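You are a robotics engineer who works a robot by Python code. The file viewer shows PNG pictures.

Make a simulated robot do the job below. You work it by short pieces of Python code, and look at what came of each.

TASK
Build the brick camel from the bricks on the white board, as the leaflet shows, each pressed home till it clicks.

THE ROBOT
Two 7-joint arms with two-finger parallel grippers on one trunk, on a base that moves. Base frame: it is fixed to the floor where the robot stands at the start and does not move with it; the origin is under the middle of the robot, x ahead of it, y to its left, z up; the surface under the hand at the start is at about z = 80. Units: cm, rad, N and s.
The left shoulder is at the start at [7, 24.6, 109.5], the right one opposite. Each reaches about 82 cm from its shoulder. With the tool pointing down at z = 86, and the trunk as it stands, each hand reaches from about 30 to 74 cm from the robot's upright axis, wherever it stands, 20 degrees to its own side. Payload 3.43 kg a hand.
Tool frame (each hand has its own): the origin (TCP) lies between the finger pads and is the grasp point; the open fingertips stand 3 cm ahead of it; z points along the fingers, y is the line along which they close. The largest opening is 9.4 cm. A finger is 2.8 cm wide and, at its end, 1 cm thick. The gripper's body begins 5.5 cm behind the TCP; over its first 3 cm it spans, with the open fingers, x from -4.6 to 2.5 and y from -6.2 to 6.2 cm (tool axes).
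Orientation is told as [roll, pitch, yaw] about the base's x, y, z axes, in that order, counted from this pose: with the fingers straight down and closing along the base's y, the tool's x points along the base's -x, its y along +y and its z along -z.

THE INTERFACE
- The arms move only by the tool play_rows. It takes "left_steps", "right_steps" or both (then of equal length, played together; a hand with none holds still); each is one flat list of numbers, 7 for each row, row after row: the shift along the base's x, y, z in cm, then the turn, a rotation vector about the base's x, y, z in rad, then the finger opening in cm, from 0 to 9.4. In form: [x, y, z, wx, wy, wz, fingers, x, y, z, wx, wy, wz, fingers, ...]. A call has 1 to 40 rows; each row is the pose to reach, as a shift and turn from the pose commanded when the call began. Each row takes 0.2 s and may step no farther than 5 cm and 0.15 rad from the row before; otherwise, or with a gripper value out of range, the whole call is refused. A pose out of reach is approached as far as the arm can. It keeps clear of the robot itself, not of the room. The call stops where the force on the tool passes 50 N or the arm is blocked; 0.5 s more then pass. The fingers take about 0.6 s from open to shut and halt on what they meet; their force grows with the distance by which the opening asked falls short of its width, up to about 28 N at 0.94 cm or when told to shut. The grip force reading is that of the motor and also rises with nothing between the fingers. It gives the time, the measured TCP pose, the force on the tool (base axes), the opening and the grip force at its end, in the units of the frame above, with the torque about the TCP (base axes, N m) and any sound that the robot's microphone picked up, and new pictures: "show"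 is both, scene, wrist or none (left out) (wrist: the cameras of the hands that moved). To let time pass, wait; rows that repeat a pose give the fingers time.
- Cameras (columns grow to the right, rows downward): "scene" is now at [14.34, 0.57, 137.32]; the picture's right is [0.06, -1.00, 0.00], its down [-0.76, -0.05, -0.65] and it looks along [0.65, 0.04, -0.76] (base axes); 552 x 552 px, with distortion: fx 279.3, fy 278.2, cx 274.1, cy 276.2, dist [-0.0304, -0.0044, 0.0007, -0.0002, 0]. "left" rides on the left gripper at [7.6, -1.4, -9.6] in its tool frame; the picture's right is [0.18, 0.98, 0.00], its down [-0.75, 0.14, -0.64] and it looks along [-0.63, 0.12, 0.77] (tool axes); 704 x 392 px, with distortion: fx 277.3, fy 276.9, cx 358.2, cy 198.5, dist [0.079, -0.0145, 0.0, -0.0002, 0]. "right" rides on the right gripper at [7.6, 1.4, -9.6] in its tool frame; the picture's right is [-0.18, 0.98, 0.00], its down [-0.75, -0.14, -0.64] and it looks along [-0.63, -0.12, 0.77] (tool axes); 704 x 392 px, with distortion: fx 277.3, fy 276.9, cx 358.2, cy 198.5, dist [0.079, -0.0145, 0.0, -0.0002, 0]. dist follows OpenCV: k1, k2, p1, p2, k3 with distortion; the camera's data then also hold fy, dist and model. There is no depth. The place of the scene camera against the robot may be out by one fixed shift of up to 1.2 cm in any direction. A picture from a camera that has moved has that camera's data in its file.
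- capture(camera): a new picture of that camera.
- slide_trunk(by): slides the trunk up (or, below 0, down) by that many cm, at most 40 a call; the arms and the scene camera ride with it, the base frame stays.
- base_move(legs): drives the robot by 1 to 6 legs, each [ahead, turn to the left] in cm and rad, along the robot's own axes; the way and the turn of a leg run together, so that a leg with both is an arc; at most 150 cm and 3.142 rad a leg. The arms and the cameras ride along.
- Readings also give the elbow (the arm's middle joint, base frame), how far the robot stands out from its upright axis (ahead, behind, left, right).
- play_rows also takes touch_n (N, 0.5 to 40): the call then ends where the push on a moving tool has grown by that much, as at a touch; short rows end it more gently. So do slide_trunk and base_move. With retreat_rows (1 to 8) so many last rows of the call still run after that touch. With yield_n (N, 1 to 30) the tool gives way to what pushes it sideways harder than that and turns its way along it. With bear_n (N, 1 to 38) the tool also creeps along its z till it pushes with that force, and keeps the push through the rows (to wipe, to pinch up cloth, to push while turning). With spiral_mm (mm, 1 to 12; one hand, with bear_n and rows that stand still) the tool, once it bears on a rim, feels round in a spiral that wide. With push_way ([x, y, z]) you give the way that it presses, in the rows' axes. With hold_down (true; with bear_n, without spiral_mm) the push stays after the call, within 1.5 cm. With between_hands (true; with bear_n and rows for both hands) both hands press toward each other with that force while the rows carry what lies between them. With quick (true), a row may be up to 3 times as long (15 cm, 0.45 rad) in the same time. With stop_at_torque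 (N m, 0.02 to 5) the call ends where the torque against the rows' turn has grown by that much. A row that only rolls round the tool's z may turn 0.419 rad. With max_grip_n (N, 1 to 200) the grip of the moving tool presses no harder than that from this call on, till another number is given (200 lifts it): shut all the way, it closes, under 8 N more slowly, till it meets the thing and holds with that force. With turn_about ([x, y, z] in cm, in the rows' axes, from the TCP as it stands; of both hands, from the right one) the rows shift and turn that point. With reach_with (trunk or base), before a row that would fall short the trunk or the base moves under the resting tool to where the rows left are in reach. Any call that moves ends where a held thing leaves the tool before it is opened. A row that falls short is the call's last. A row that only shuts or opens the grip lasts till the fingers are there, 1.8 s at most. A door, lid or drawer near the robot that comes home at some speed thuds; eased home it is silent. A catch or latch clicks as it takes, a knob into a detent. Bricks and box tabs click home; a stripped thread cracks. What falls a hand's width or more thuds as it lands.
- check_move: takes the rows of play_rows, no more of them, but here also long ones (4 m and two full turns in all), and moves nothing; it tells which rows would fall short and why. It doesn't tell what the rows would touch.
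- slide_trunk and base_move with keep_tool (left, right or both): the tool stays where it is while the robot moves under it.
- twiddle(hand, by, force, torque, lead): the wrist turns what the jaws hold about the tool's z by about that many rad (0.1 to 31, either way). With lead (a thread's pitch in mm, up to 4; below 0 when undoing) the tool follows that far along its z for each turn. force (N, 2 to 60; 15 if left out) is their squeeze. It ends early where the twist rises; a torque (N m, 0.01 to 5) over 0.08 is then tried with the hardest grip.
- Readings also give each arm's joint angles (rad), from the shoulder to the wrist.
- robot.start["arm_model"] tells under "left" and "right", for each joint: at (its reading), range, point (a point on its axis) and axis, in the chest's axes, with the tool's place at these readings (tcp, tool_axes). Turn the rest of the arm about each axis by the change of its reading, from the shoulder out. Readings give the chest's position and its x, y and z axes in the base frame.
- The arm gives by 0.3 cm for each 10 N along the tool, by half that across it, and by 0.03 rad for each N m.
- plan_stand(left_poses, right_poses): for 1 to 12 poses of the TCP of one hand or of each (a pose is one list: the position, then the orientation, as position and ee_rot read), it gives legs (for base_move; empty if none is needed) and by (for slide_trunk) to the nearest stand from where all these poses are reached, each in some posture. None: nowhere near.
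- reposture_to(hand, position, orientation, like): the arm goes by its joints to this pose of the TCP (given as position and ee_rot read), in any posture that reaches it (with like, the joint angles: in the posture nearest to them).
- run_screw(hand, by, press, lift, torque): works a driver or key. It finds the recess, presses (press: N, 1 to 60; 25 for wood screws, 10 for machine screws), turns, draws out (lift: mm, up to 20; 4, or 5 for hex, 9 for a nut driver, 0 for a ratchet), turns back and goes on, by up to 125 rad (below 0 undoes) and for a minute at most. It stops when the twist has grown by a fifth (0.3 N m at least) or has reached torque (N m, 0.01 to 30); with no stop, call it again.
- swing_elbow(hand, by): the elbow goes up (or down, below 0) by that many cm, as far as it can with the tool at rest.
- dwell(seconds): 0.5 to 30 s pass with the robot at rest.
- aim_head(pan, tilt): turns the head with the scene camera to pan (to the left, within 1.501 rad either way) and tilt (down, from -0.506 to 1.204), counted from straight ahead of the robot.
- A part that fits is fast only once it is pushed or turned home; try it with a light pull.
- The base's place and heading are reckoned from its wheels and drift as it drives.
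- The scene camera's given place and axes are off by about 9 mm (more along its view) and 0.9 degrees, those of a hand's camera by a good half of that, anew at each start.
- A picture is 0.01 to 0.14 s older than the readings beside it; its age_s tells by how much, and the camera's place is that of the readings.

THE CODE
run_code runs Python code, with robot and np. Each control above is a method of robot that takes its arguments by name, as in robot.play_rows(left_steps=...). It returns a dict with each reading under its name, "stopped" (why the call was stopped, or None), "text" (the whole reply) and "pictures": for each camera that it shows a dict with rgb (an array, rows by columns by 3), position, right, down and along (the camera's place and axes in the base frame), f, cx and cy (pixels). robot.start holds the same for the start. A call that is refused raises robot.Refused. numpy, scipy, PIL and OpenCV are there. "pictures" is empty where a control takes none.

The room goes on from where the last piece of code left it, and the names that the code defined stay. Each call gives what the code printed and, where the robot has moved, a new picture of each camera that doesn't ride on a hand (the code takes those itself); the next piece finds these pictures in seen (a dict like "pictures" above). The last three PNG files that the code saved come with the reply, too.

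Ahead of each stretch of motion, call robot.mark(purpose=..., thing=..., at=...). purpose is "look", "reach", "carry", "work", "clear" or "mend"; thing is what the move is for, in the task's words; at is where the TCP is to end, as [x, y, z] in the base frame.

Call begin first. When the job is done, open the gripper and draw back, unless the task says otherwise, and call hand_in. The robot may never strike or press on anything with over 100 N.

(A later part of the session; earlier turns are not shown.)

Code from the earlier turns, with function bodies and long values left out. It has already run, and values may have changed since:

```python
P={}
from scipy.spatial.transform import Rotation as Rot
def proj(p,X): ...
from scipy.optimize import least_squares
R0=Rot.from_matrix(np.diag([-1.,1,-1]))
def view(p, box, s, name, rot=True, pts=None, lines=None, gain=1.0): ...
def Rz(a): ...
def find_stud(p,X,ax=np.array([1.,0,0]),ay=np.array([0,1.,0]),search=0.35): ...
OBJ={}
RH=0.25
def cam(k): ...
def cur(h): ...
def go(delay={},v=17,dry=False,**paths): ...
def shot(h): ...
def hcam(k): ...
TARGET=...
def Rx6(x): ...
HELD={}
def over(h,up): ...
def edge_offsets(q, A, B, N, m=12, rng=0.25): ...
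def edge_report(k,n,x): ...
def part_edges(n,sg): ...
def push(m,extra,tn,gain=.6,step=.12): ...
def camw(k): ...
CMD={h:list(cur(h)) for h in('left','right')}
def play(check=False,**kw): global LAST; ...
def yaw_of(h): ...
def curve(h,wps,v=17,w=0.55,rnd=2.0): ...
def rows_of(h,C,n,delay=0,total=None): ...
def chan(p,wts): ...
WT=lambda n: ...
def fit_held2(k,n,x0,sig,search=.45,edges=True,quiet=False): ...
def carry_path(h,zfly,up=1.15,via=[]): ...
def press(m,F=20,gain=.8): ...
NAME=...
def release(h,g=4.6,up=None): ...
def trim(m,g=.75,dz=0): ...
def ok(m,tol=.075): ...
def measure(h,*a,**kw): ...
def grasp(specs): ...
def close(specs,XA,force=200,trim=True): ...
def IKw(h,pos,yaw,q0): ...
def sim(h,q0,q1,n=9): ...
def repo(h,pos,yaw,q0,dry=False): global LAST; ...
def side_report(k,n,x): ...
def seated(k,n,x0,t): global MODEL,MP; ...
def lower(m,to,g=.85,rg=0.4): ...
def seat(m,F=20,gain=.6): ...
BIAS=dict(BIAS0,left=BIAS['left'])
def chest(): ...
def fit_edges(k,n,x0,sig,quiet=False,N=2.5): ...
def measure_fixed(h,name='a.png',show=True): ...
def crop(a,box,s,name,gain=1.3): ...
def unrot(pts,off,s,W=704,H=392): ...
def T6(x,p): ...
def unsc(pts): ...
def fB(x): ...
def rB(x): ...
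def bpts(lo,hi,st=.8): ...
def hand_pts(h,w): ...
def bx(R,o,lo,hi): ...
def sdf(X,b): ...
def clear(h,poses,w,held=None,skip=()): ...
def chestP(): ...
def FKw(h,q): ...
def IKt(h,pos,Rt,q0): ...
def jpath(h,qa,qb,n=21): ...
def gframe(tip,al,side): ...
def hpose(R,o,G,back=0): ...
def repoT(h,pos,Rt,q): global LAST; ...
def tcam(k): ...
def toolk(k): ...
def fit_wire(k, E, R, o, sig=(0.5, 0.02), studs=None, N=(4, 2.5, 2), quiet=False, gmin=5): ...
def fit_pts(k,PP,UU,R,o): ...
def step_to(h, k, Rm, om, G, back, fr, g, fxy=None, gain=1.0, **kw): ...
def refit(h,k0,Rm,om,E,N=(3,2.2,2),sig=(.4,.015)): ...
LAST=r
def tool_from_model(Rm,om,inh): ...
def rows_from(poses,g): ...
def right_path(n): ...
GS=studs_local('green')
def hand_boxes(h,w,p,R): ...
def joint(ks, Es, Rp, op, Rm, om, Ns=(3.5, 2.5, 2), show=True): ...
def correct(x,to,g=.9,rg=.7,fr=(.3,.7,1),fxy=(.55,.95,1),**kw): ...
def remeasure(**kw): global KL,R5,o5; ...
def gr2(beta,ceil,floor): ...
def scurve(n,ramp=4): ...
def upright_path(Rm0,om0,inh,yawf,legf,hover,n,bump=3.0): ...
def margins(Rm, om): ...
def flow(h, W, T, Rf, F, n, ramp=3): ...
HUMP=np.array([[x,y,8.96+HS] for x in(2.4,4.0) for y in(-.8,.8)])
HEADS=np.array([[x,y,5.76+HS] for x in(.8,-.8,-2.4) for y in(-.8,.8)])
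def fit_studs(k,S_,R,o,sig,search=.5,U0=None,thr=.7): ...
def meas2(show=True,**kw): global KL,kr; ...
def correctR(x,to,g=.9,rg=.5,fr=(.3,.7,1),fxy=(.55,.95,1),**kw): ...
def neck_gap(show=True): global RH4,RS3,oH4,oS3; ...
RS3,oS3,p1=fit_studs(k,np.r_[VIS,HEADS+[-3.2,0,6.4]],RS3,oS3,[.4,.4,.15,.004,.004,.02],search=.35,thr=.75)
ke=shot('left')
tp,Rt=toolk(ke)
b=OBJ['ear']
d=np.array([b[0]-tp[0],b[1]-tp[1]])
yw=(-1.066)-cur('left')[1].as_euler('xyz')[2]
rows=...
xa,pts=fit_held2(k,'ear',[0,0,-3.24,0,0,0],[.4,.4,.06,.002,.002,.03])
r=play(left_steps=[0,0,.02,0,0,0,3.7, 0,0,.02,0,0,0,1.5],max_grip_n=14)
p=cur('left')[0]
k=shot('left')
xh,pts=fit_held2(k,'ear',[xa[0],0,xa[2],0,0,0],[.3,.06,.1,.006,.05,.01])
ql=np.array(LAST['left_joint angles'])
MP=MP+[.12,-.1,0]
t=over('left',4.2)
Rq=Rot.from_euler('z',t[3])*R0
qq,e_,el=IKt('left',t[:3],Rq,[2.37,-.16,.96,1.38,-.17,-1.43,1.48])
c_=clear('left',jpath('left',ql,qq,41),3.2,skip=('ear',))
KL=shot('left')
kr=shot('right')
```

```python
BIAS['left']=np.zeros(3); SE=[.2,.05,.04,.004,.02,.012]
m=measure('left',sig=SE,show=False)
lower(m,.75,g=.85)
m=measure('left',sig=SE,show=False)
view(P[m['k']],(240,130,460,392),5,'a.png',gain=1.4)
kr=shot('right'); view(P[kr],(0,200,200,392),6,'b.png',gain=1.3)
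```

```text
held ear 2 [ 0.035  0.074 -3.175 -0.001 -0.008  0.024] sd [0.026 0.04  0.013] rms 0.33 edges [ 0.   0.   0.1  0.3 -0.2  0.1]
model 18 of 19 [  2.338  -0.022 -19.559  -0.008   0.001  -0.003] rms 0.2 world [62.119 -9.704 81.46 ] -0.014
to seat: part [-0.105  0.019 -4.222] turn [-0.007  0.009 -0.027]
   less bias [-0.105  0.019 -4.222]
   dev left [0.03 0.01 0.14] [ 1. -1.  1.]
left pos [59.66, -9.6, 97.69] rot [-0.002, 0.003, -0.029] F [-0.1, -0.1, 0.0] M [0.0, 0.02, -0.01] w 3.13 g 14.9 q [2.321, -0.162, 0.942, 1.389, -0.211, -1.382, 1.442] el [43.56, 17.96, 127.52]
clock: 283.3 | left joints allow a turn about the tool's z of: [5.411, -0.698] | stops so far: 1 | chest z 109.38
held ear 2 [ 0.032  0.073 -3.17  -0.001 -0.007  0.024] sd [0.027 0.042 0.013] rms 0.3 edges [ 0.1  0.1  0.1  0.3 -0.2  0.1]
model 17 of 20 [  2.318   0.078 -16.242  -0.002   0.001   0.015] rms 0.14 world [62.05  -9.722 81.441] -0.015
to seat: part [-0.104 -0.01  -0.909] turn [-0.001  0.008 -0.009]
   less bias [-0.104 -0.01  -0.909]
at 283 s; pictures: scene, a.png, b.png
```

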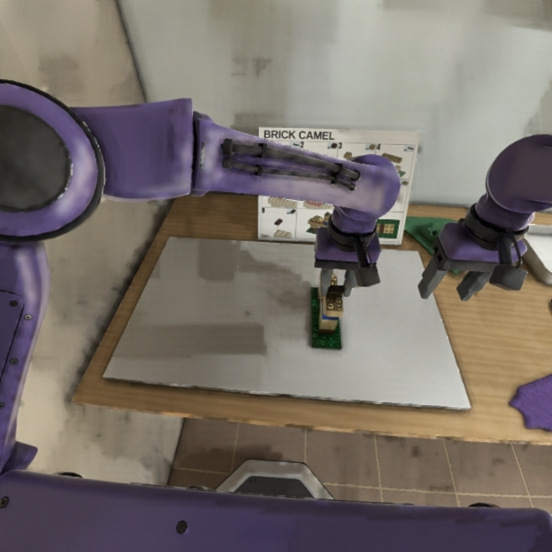

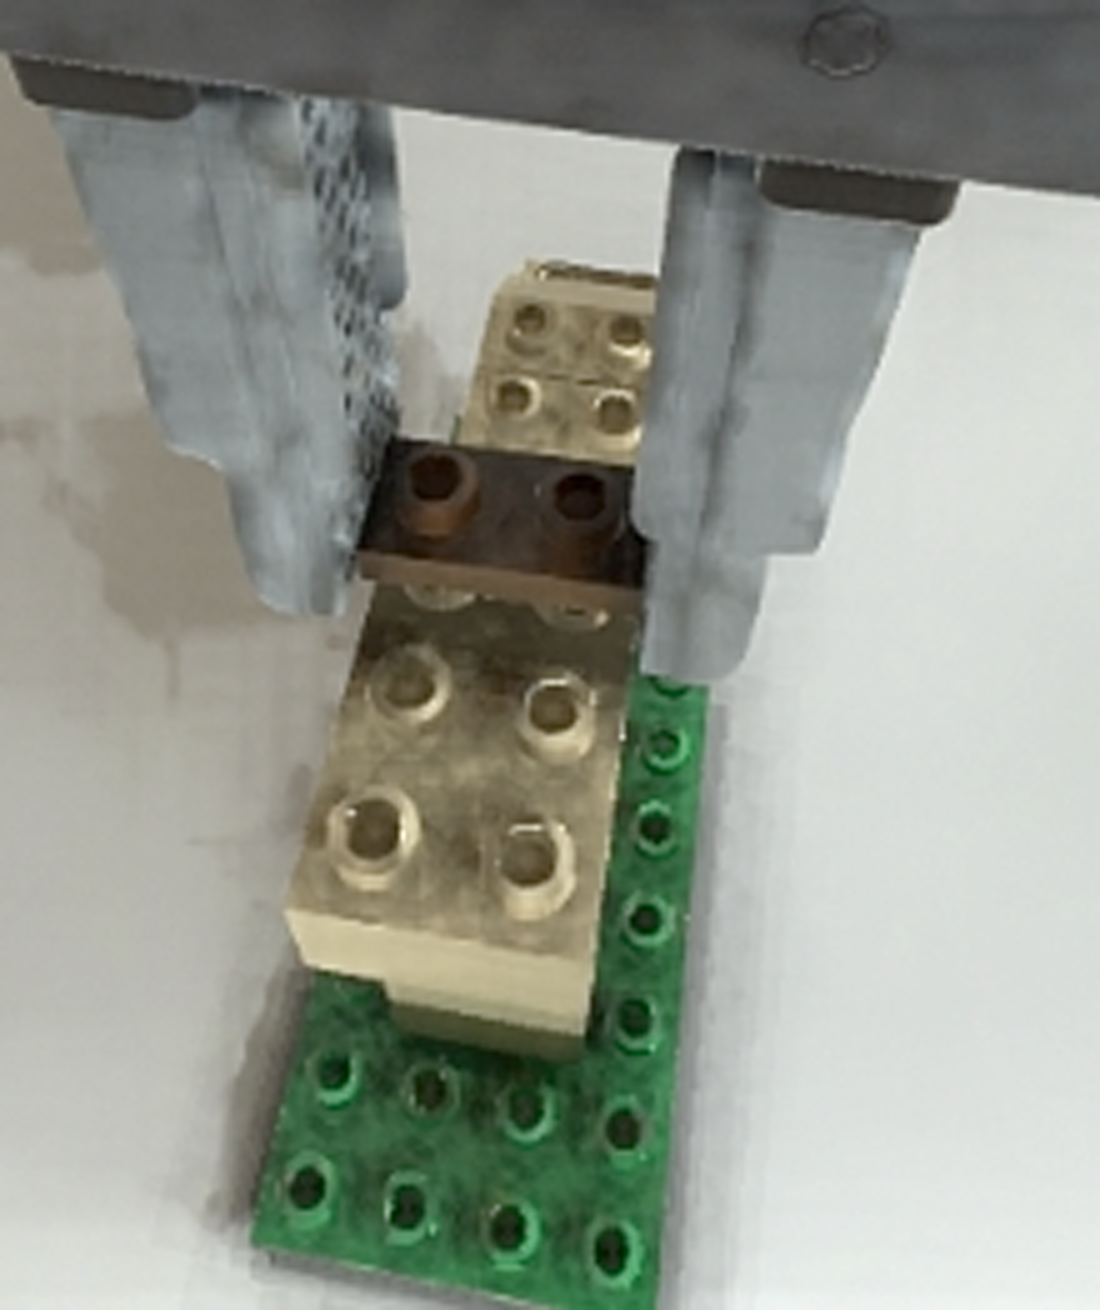

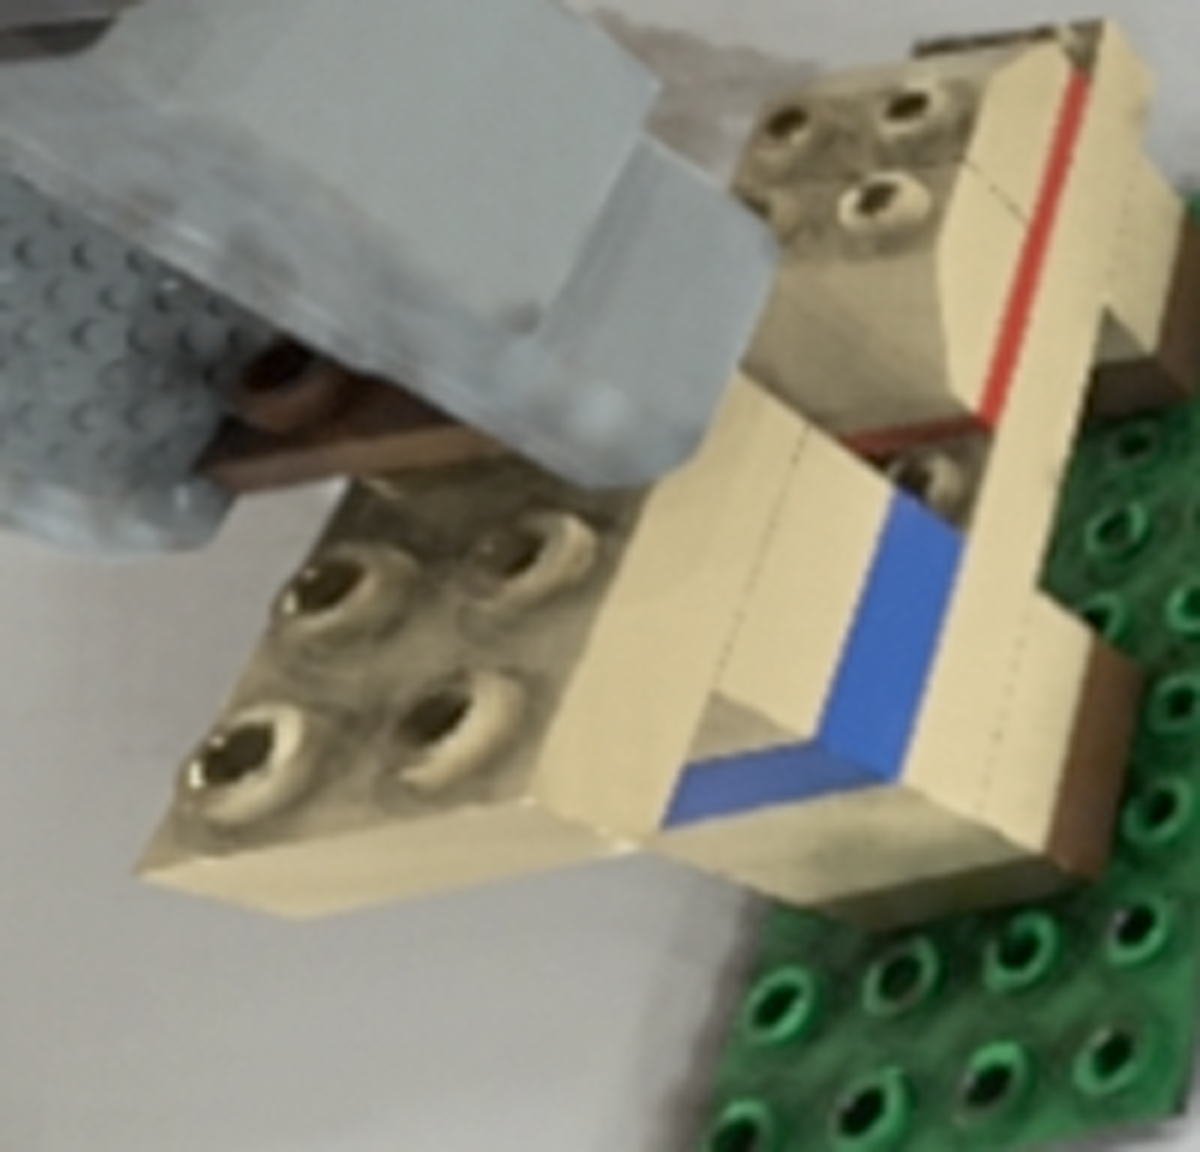

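```python
VR=np.r_[GS[(GS[:,0]<-5)|((GS[:,1]<-2))],HUMP[HUMP[:,1]<0],HEADS[2:]+[-3.2,0,6.4]]
Rr,orr,p1=fit_studs(kr,VR,RS3,oS3,[.4,.4,.15,.004,.004,.02],search=.35,thr=.75)
def ear_in_model(m):
    Rm=Rx6(m['xm']); return Rm.inv()*Rx6(m['xh']),Rm.inv().apply(m['xh'][:3]-m['xm'][:3]),Rm.inv().apply(np.array(hcam(m['k'])['position'])-m['xm'][:3])
Re_,oe_,oc_=ear_in_model(m); los=(oe_-oc_)/np.linalg.norm(oe_-oc_); print(oe_,los)
PE=np.array([[-.79,1.59,.64],[-.79,1.59,0]]); UE=unrot([[197,465],[238,494]],[0,200],6); q=cam(kr)
s=least_squares(lambda t:(proj(q,Rr.apply(Re_.apply(PE)+oe_+los*t[0])+orr)-UE).ravel(),[0.]); print(s.x,s.fun,oe_+los*s.x[0]-TARGET['ear'][:3])
ptsE=Re_.apply(np.r_[PE,[[0,.8,1.04],[-.79,0,0],[-.79,0,.64],[-.79,-.5,0],[-.79,-.5,.64]]])+oe_+los*s.x[0]
view(P[kr],(10,240,120,350),11,'b.png',pts=list(proj(q,Rr.apply(ptsE)+orr))+p1,gain=1.6)
```

```text
studs 21 rms 0.21 pose [61.926 -9.695 81.397] [-0.01   0.007 -0.013] centre [ 59.614 -10.571  85.314]
[-2.3    0.008 13.069] [ 0.503  0.097 -0.859]
[0.051] [ 1.096 -0.945 -1.33  -0.32 ] [0.126 0.013 0.866]
at 283 s; pictures: b.png
```

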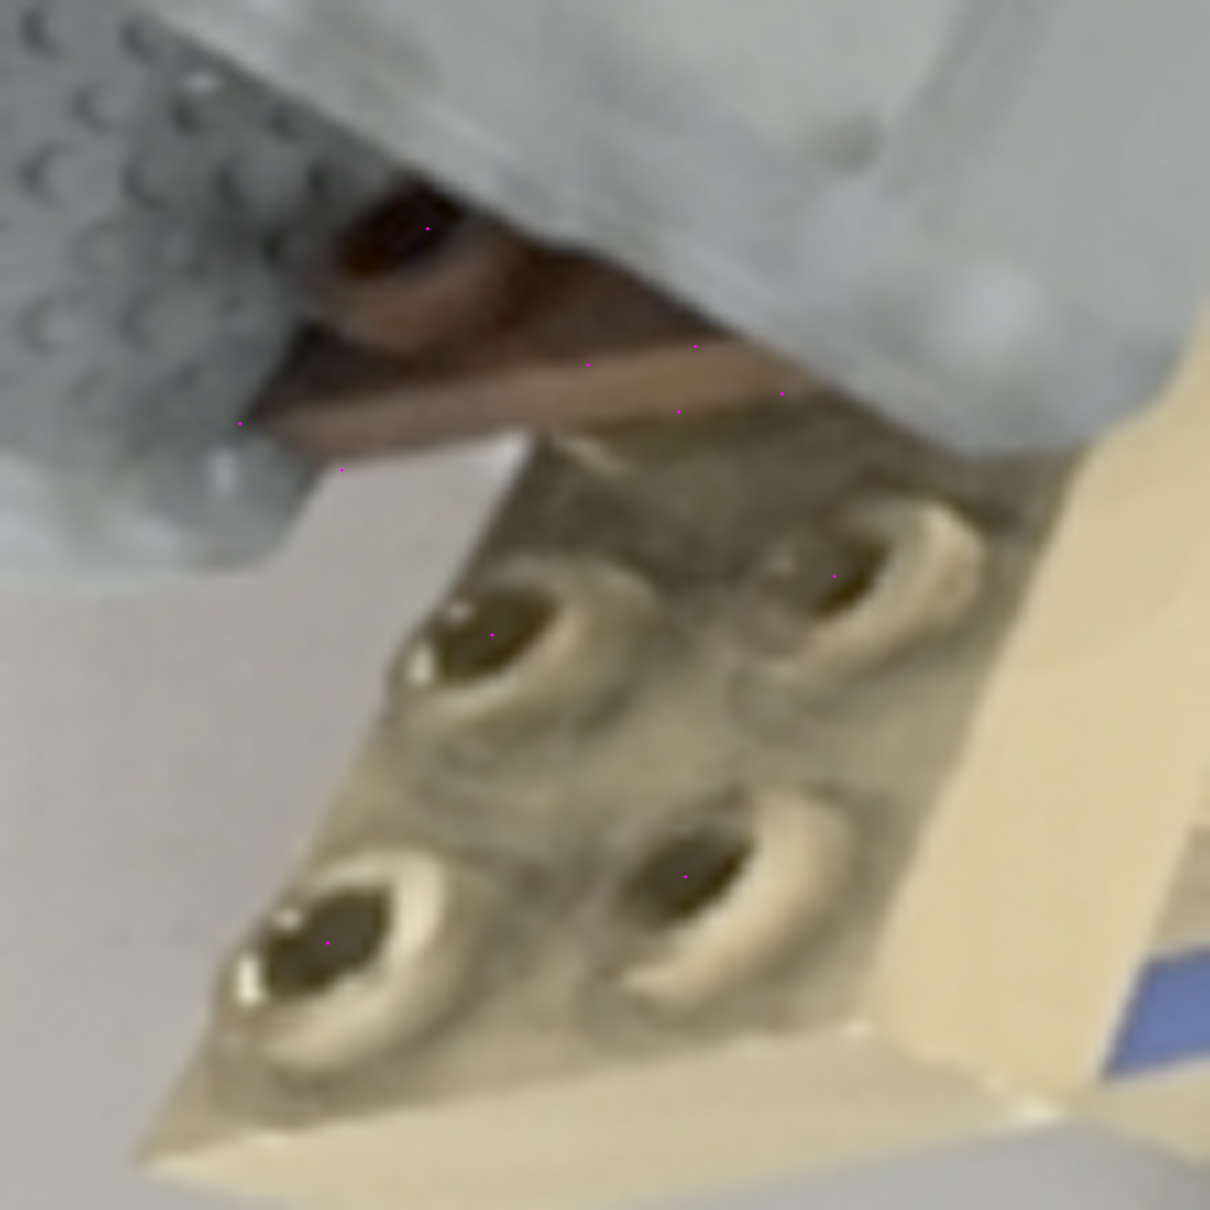

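```python
HELD['left']=('ear',np.array([-.01,.066,-3.10,0,-.007,.023])); SE=[.2,.03,.01,.004,.02,.012]
robot.mark(purpose='work',thing=NAME['ear'],at=[float(a) for a in cur('left')[0]+[-.07,0,-.98]])
r=play(left_steps=[-.04,0,-.15,0,0,-.003,1.5, -.07,0,-.38,0,0,-.005,1.5, -.07,0,-.56,0,0,-.005,1.5, -.07,0,-.68,0,0,-.005,1.5])
m=measure('left',sig=SE,show=False)
view(P[m['k']],(260,190,420,330),8,'a.png',gain=1.5)
```

```text
dev left [0.09 0.12 0.18] [-1. -1. -3.]
left pos [59.65, -9.49, 97.08] rot [-0.004, 0.002, -0.038] F [1.2, -0.5, 2.5] M [0.02, -0.04, -0.01] w 3.13 g 14.6 q [2.318, -0.162, 0.937, 1.403, -0.223, -1.361, 1.433] el [43.56, 17.96, 127.52]
clock: 284.2 | left joints allow a turn about the tool's z of: [5.411, -0.698] | stops so far: 1 | chest z 109.38
held ear 2 [-0.019  0.065 -3.098 -0.001 -0.     0.031] sd [0.012 0.01  0.012] rms 0.28 edges [ 0.2  0.3  0.   0.1 -0.2 -0. ]
model 19 of 20 [  2.458   0.05  -15.674  -0.002   0.002   0.022] rms 0.16 world [62.215 -9.694 81.464] -0.013
to seat: part [ 0.098 -0.053 -0.411] turn [-0.001  0.002 -0.009]
   less bias [ 0.098 -0.053 -0.411]
at 284 s; pictures: scene, a.png
```

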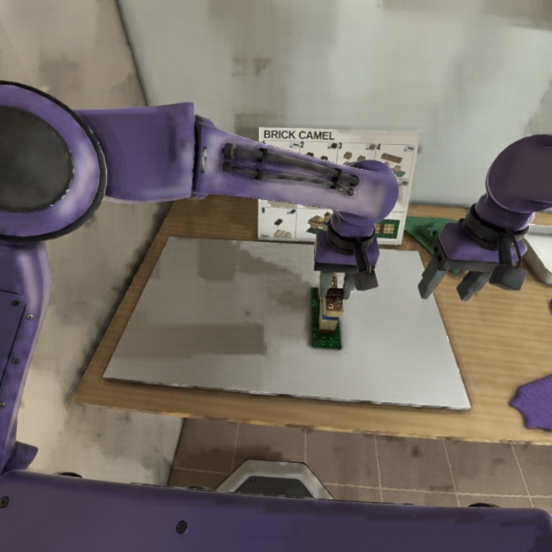

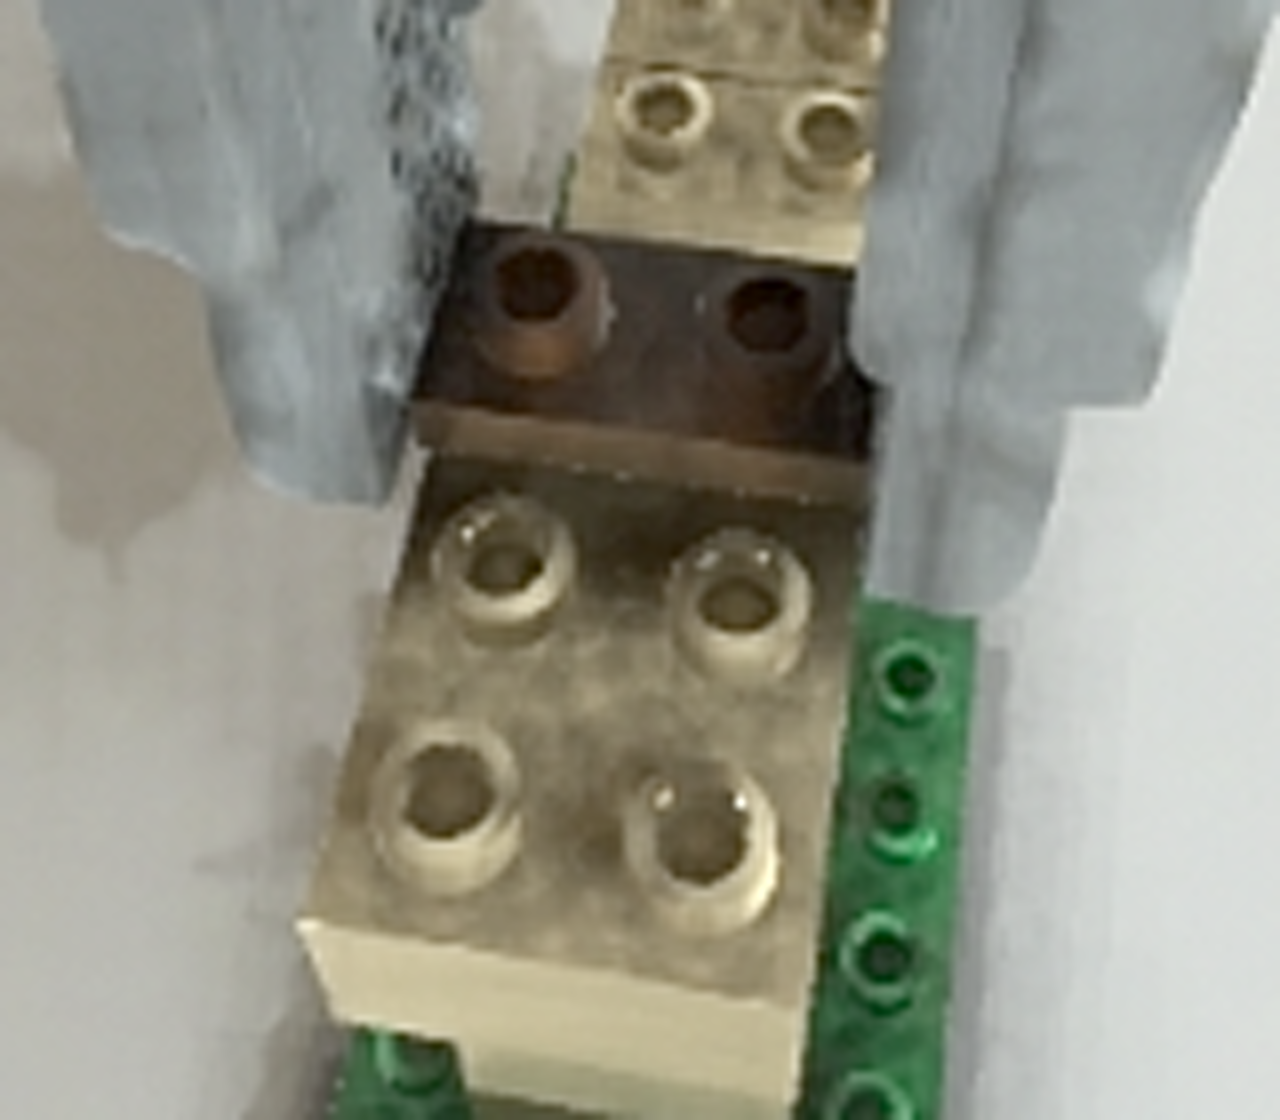

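```python
r=play(left_steps=[0.01,-.01,.15,0,0,0,1.5, .07,-.04,.22,0,0,0,1.5])
m=measure('left',sig=SE,show=False)
```

```text
dev left [ 0.05  0.03 -0.15] [-1.  1. -3.]
left pos [59.68, -9.62, 96.97] rot [-0.004, 0.004, -0.038] F [0.6, 0.8, 2.1] M [0.04, -0.01, 0.0] w 3.13 g 14.8 q [2.318, -0.166, 0.937, 1.398, -0.22, -1.367, 1.433] el [43.26, 17.62, 127.14]
clock: 284.8 | left joints allow a turn about the tool's z of: [5.411, -0.698] | stops so far: 1 | chest z 109.37
held ear 2 [-0.018  0.064 -3.098 -0.    -0.001  0.03 ] sd [0.011 0.01  0.012] rms 0.27 edges [ 0.2  0.3  0.   0.1 -0.2 -0. ]
model 19 of 20 [  2.472   0.083 -15.638  -0.002  -0.      0.022] rms 0.22 world [62.166 -9.629 81.314] -0.015
to seat: part [ 0.088 -0.018 -0.38 ] turn [-0.001  0.001 -0.009]
   less bias [ 0.088 -0.018 -0.38 ]
at 285 s; pictures: scene
```

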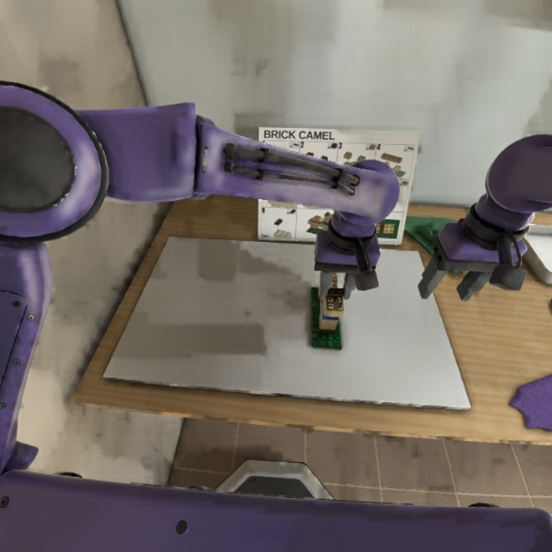

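```python
kr=shot('right'); P[kr]['rgb']=np.mean([robot.capture(camera='right')['pictures']['right']['rgb'].astype(float) for i in range(4)],0).round().astype(np.uint8)
Rr,orr,p1=fit_studs(kr,VR,Rr,orr,[.4,.4,.15,.004,.004,.02],search=.3,thr=.75); q=cam(kr)
Re_,oe_,oc_=ear_in_model(m); los=(oe_-oc_)/np.linalg.norm(oe_-oc_)
f=find_stud(chan(q,WT('ear')),Rr.apply(Re_.apply([0,.8,1.04])+oe_)+orr,np.array([1.,0,0]),np.array([0,1.,0]),.25); print(f)
ptsE=Re_.apply(np.r_[PE,[[0,.8,1.04],[0,.8+RH,1.04],[0,.8-RH,1.04],[-RH,.8,1.04],[RH,.8,1.04],[-.79,0,0],[-.79,0,.64],[-.79,-.5,0],[-.79,-.5,.64]]])+oe_
HP_=np.array([[-4,.8+RH,12.56],[-4,.8-RH,12.56],[-4-RH,.8,12.56],[-4+RH,.8,12.56],[-4,1.59,12.16],[-3.3,1.59,12.16]])
view(P[kr],(25,245,100,315),16,'b.png',pts=list(proj(q,Rr.apply(np.r_[ptsE,HP_])+orr))+p1,gain=1.8)
```

```text
studs 21 rms 0.2 pose [61.937 -9.694 81.405] [-0.009  0.007 -0.013] centre [ 59.625 -10.575  85.32 ]
(array([649.847, 124.188]), np.float64(0.9832755099834009), np.float64(0.2576360799946071), array([-0.008,  0.019]))
at 285 s; pictures: b.png
```

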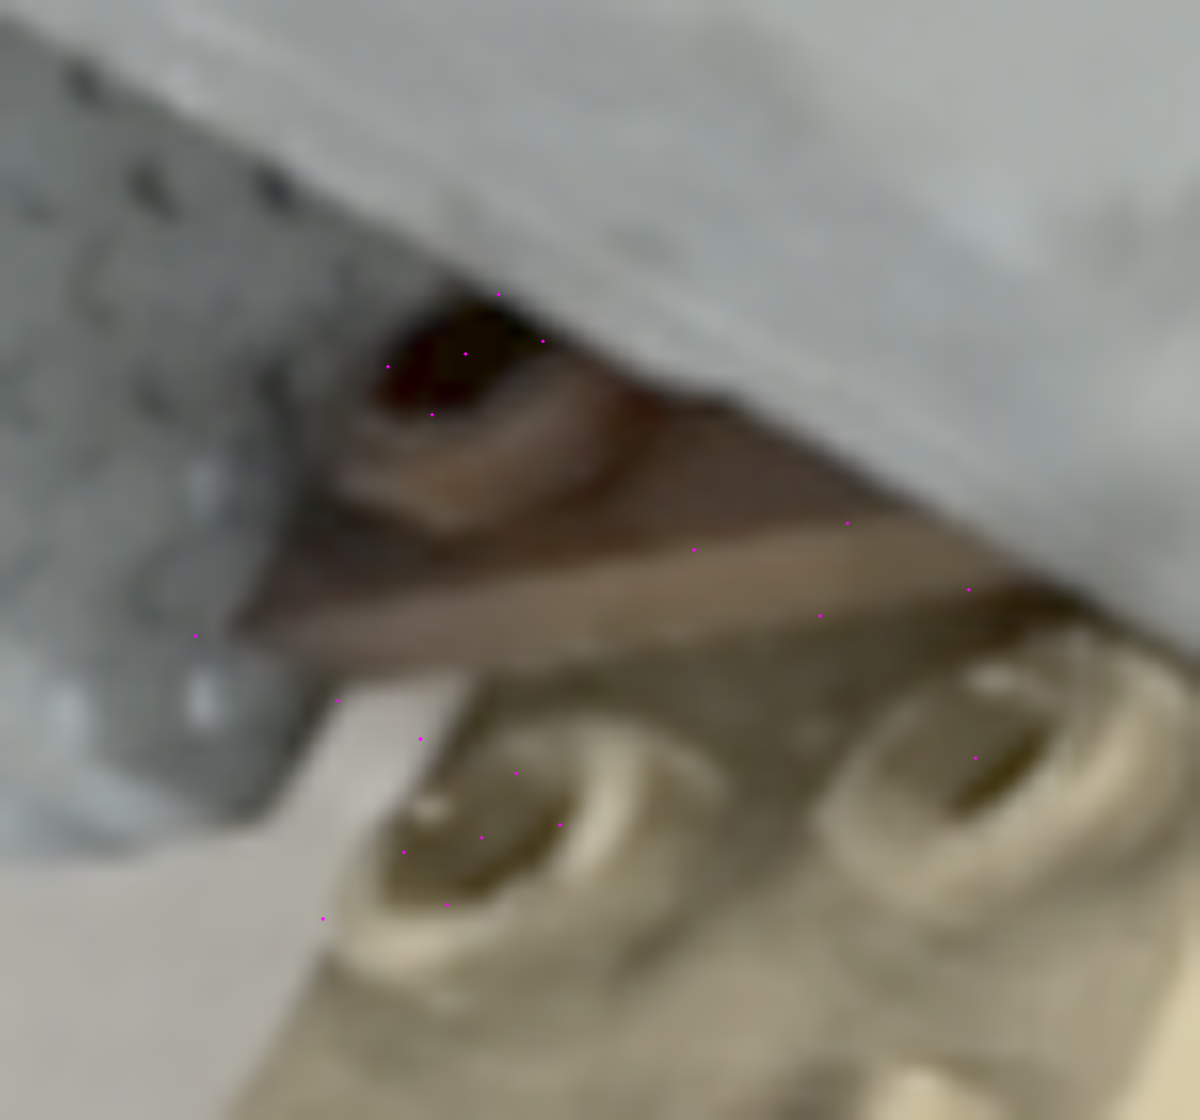

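```python
r=play(left_steps=[0.01,0,.1,0,0,0,1.5, .03,0,.14,0,0,0,1.5])
m=measure('left',sig=SE,show=False)
```

```text
dev left [-0.12  0.04 -0.06] [-1.  0. -2.]
left pos [59.56, -9.6, 97.17] rot [-0.004, 0.004, -0.038] F [-0.1, 0.2, 0.3] M [0.01, -0.04, -0.03] w 3.13 g 14.4 q [2.318, -0.164, 0.939, 1.398, -0.218, -1.367, 1.433] el [43.26, 17.62, 127.14]
clock: 285.2 | left joints allow a turn about the tool's z of: [5.411, -0.698] | stops so far: 1 | chest z 109.37
held ear 2 [-0.018  0.065 -3.098 -0.    -0.002  0.031] sd [0.012 0.01  0.012] rms 0.28 edges [ 0.2  0.3  0.   0.1 -0.2 -0. ]
model 18 of 20 [  2.482   0.148 -15.732  -0.002  -0.002   0.021] rms 0.32 world [62.241 -9.618 81.437] -0.017
to seat: part [ 0.071  0.047 -0.48 ] turn [-0.001 -0.    -0.01 ]
   less bias [ 0.071  0.047 -0.48 ]
at 285 s; pictures: scene
```

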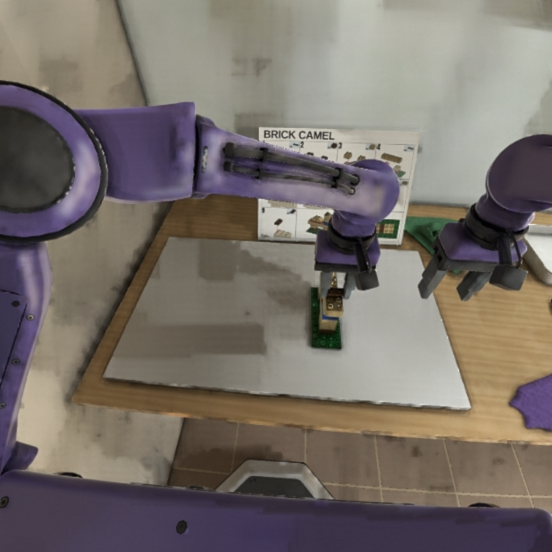

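```python
r=play(left_steps=[.08,.03,-.02,0,0,0,1.5, .11,.03,-.14,0,0,0,1.5, .11,.03,-.27,0,0,0,1.5])
m=measure('left',sig=SE,show=False)
```

```text
dev left [-0.05 -0.09  0.11] [-1.  0. -2.]
left pos [59.71, -9.69, 97.05] rot [-0.004, 0.004, -0.038] F [0.4, -0.3, 2.3] M [0.08, 0.01, 0.03] w 3.13 g 15.3 q [2.314, -0.168, 0.935, 1.393, -0.22, -1.367, 1.431] el [43.66, 17.61, 127.3]
clock: 286.1 | left joints allow a turn about the tool's z of: [5.411, -0.698] | stops so far: 1 | chest z 109.38
held ear 2 [-0.02   0.065 -3.098 -0.001  0.     0.032] sd [0.012 0.01  0.012] rms 0.28 edges [ 0.2  0.4  0.   0.1 -0.2  0. ]
model 19 of 20 [  2.347   0.142 -15.674  -0.002   0.001   0.022] rms 0.24 world [62.177 -9.542 81.356] -0.015
to seat: part [-0.021  0.047 -0.413] turn [-0.001  0.001 -0.01 ]
   less bias [-0.021  0.047 -0.413]
at 286 s; pictures: scene
```

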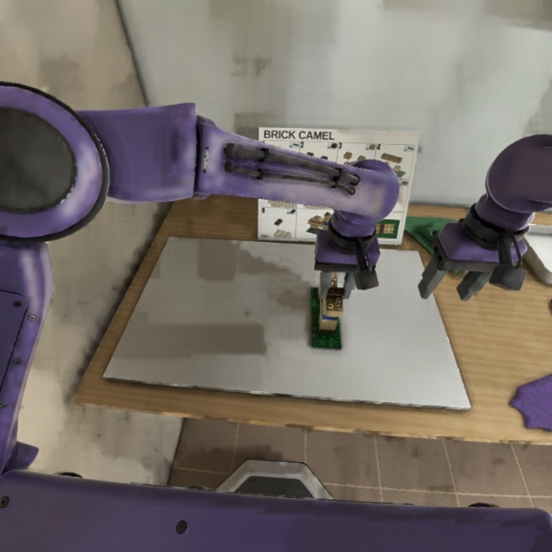

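```python
r=play(left_steps=[0,.04,-.08,0,0,0,1.5, 0,.05,-.2,0,0,0,1.5, 0,.05,-.32,0,0,0,1.5])
m=measure('left',sig=SE,show=False)
view(P[m['k']],(260,190,420,330),8,'a.png',gain=1.5)
```

```text
dev left [-0.13 -0.1   0.22] [-1. -2. -1.]
left pos [59.62, -9.67, 96.87] rot [-0.004, 0.002, -0.038] F [0.2, -1.1, 5.5] M [0.05, 0.01, -0.03] w 3.14 g 15.5 q [2.314, -0.166, 0.934, 1.396, -0.222, -1.36, 1.429] el [43.37, 17.85, 127.29]
clock: 286.9 | left joints allow a turn about the tool's z of: [5.411, -0.698] | stops so far: 1 | chest z 109.47
held ear 2 [ 0.035  0.041 -3.098  0.001 -0.004  0.012] sd [0.012 0.01  0.012] rms 0.31 edges [ 0.3  0.4  0.2 -0.  -0.1 -0.2]
model 20 of 20 [  2.341   0.099 -15.556  -0.006   0.003   0.02 ] rms 0.23 world [62.158 -9.659 81.357] -0.015
to seat: part [-0.049  0.085 -0.291] turn [-0.007  0.008  0.008]
   less bias [-0.049  0.085 -0.291]
at 287 s; pictures: scene, a.png
```

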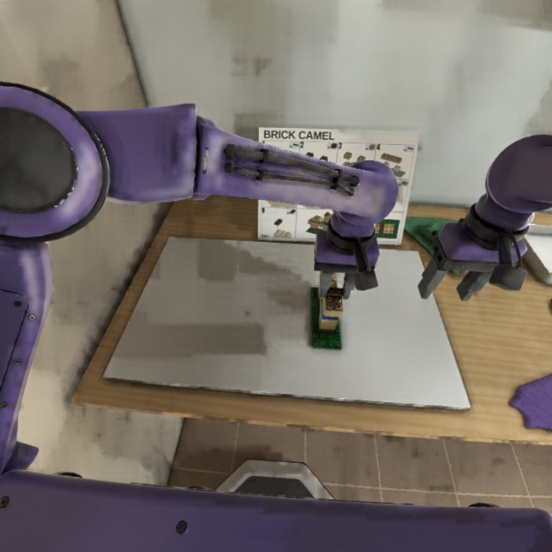

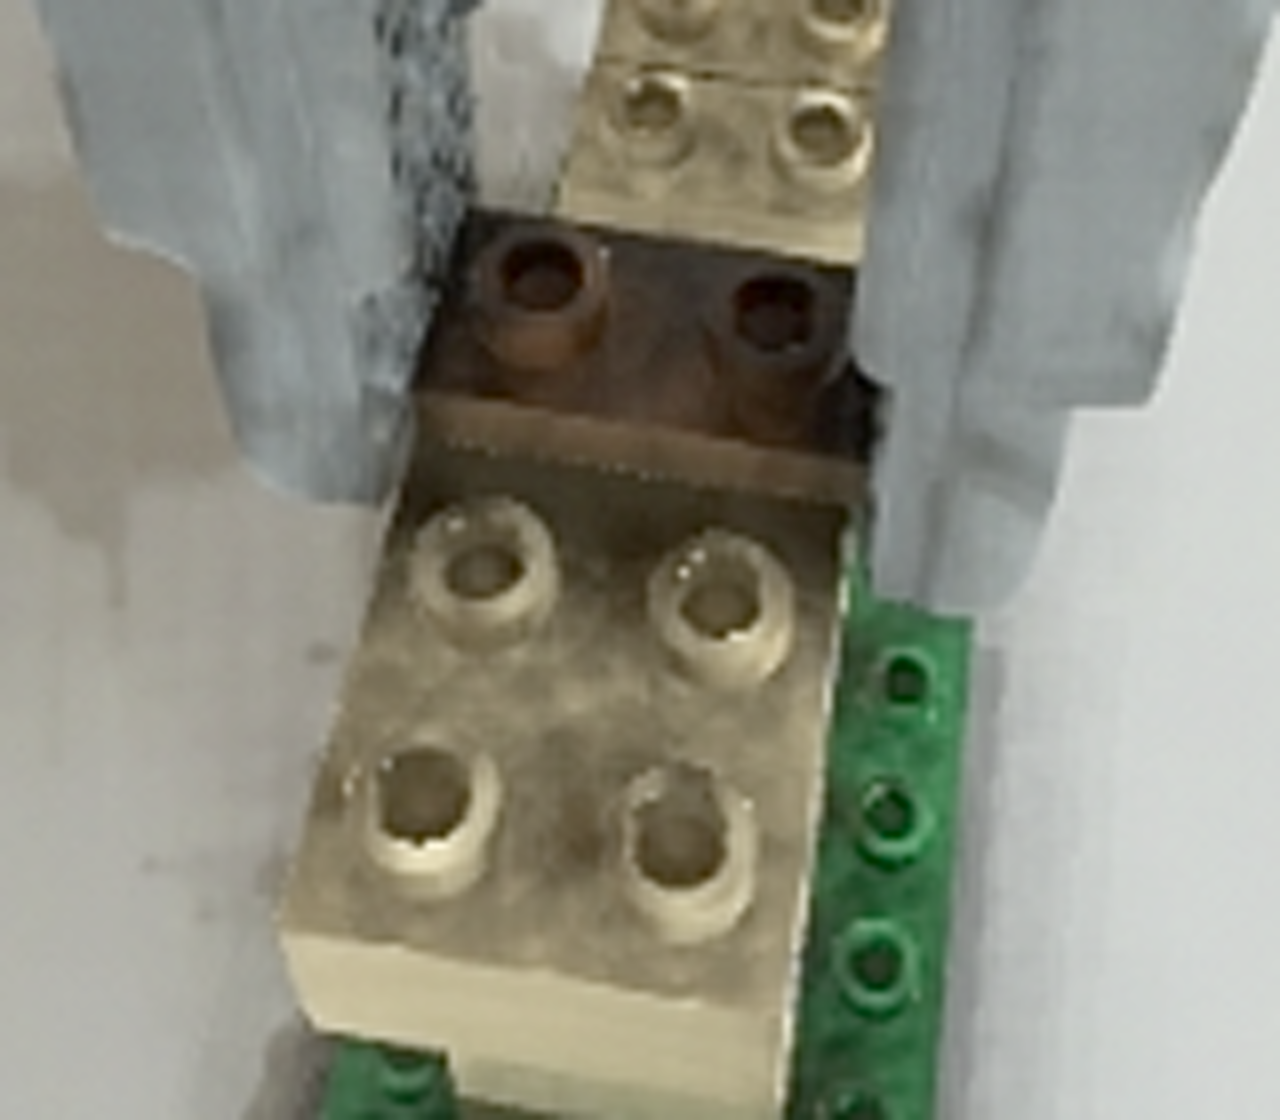

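```python
kr=shot('right'); view(P[kr],(25,245,100,315),16,'b.png',gain=1.8)
kl=shot('left'); view(P[kl],(250,150,470,392),4,'a.png',gain=1.5)
print(cur('left')); print(CMD['left'] if isinstance(CMD,dict) else CMD)
```

```text
(array([59.62, -9.67, 96.87]), Rotation.from_matrix(array([[ 0.999,  0.038,  0.002],
                            [-0.038,  0.999,  0.004],
                            [-0.002, -0.004,  1.   ]])))
[array([59.745, -9.573, 96.649]), Rotation.from_matrix(array([[ 0.999,  0.037,  0.004],
                            [-0.037,  0.999,  0.003],
                            [-0.004, -0.003,  1.   ]]))]
at 287 s; pictures: b.png, a.png
```

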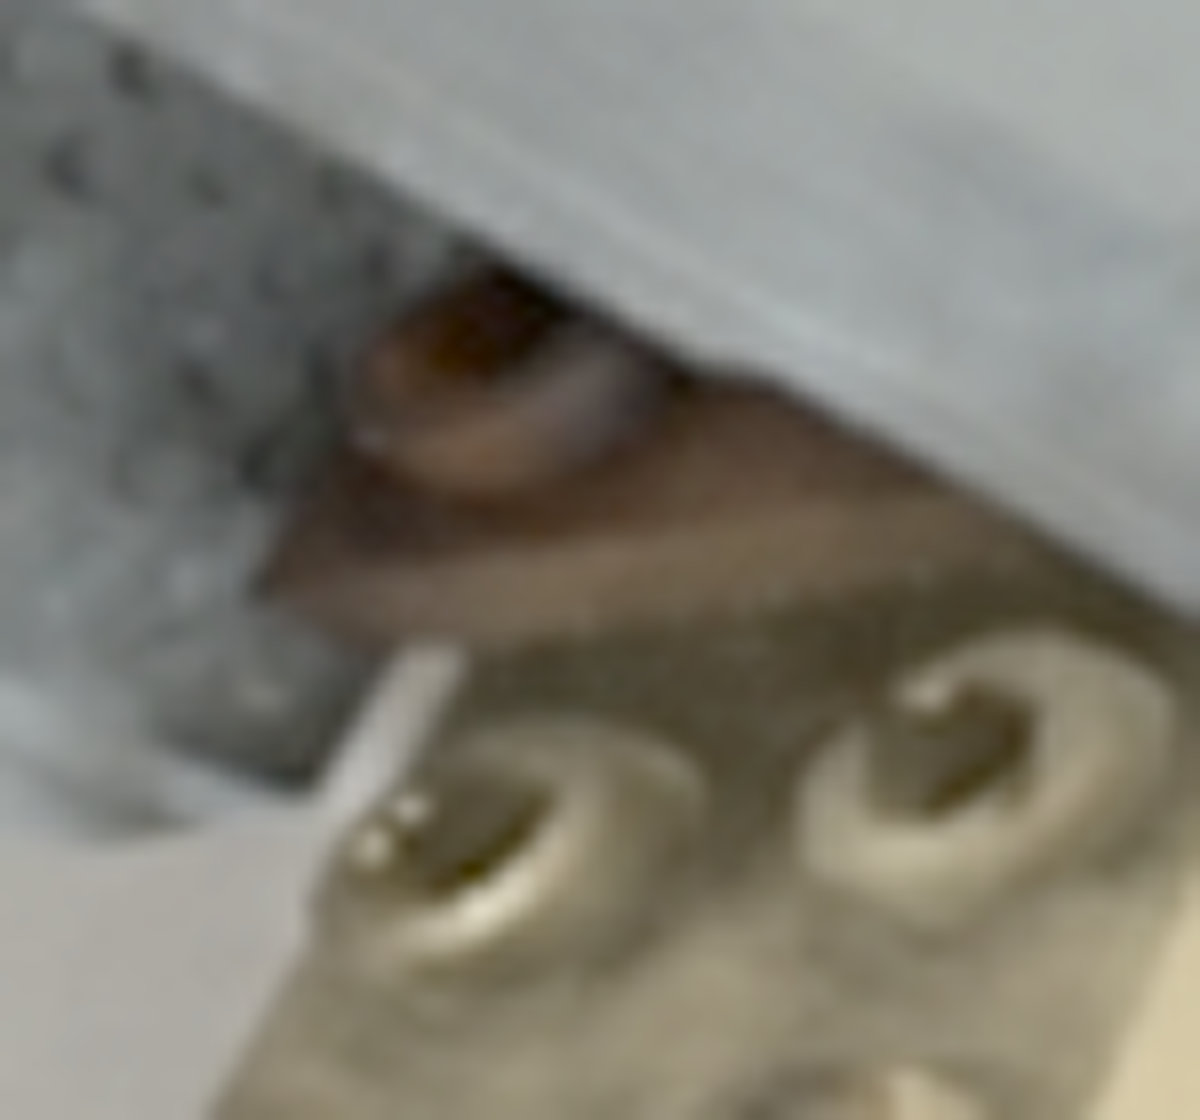

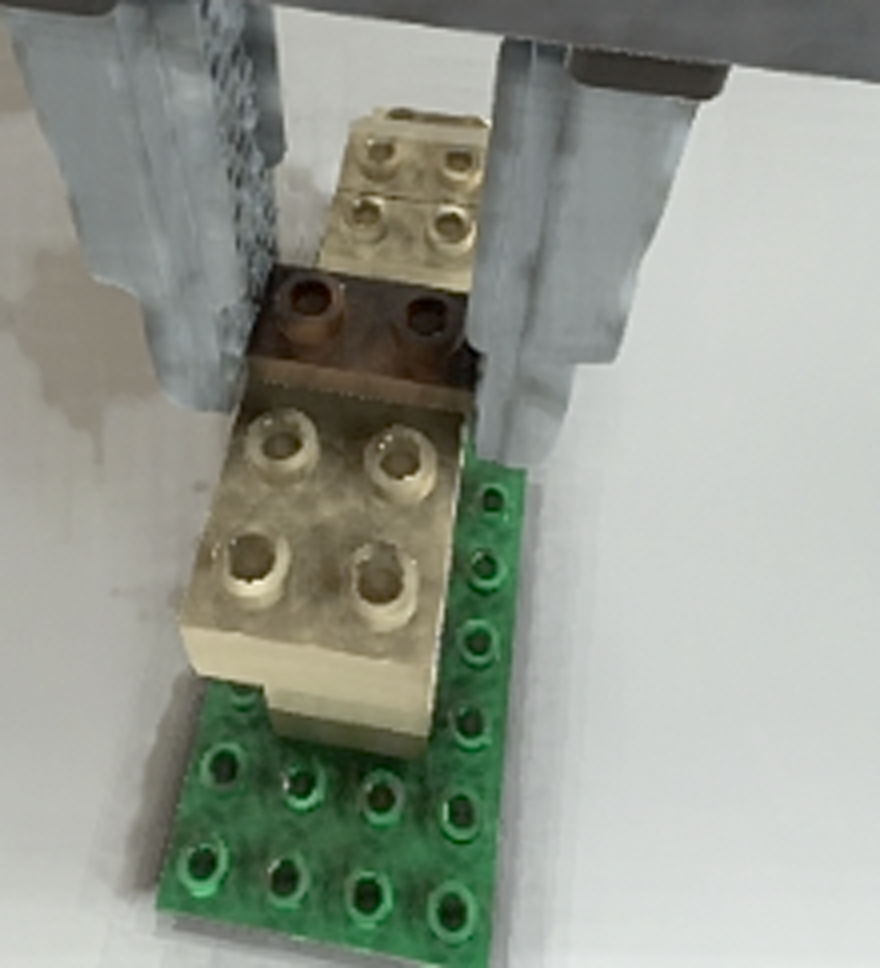

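```python
view(P[kr],(0,120,300,392),4,'b.png',gain=1.3)
m=measure('left',sig=SE,show=True)
print(SE,BIAS,HELD)
print(LAST['text'])
```

```text
held ear 2 [ 0.035  0.042 -3.098  0.001 -0.005  0.011] sd [0.013 0.01  0.013] rms 0.31 edges [ 0.4  0.4  0.2 -0.  -0.1 -0.2]
model 20 of 20 [  2.341   0.099 -15.558  -0.006   0.004   0.02 ] rms 0.23 world [62.159 -9.659 81.356] -0.015
to seat: part [-0.049  0.084 -0.292] turn [-0.007  0.009  0.009]
   less bias [-0.049  0.084 -0.292]
[0.2, 0.03, 0.01, 0.004, 0.02, 0.012] {'right': array([0., 0., 0.]), 'left': array([0., 0., 0.])} {'left': ('ear', array([-0.01 ,  0.066, -3.1  ,  0.   , -0.007,  0.023]))}
clock: 286.9
left_position: [59.62, -9.67, 96.87]
left_ee_rot: [-0.004, 0.002, -0.038]
left_contact_force: [0.2, -1.1, 5.5]
left_moment: [0.05, 0.01, -0.03]
left_gripper_width: 3.14
left_gripper_force: 15.5
left_joint angles: [2.314, -0.166, 0.934, 1.396, -0.222, -1.36, 1.429]
left_elbow: [43.37, 17.85, 127.29]
right_position: [56.88, -26.88, 102.09]
right_ee_rot: [-0.001, 0.002, -0.006]
right_contact_force: [-0.1, 0.0, 0.0]
right_moment: [0.0, 0.0, -0.01]
right_gripper_width: 5.58
right_gripper_force: 0.1
right_joint angles: [2.958, 0.661, 0.271, 2.072, -0.356, -1.393, 0.955]
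right_elbow: [28.93, -42.05, 131.85]
left joints allow a turn about the tool's z of: [5.411, -0.698]
trunk travel left (down, up): [-67.4, 16.6]
robot x, y, heading: [14.95, -0.14, 0.004]
stands out: [50.7, 27.2, 30.9, 49.6]
chest position: [14.67, -0.12, 109.47]
chest axes: [[1.0, 0.0038, 0.0005], [-0.0038, 1.0, 0.0003], [-0.0005, -0.0003, 1.0]]
head pan, tilt: [0.063, 0.866]
stops so far: 1
at 287 s; pictures: b.png, a.png
```

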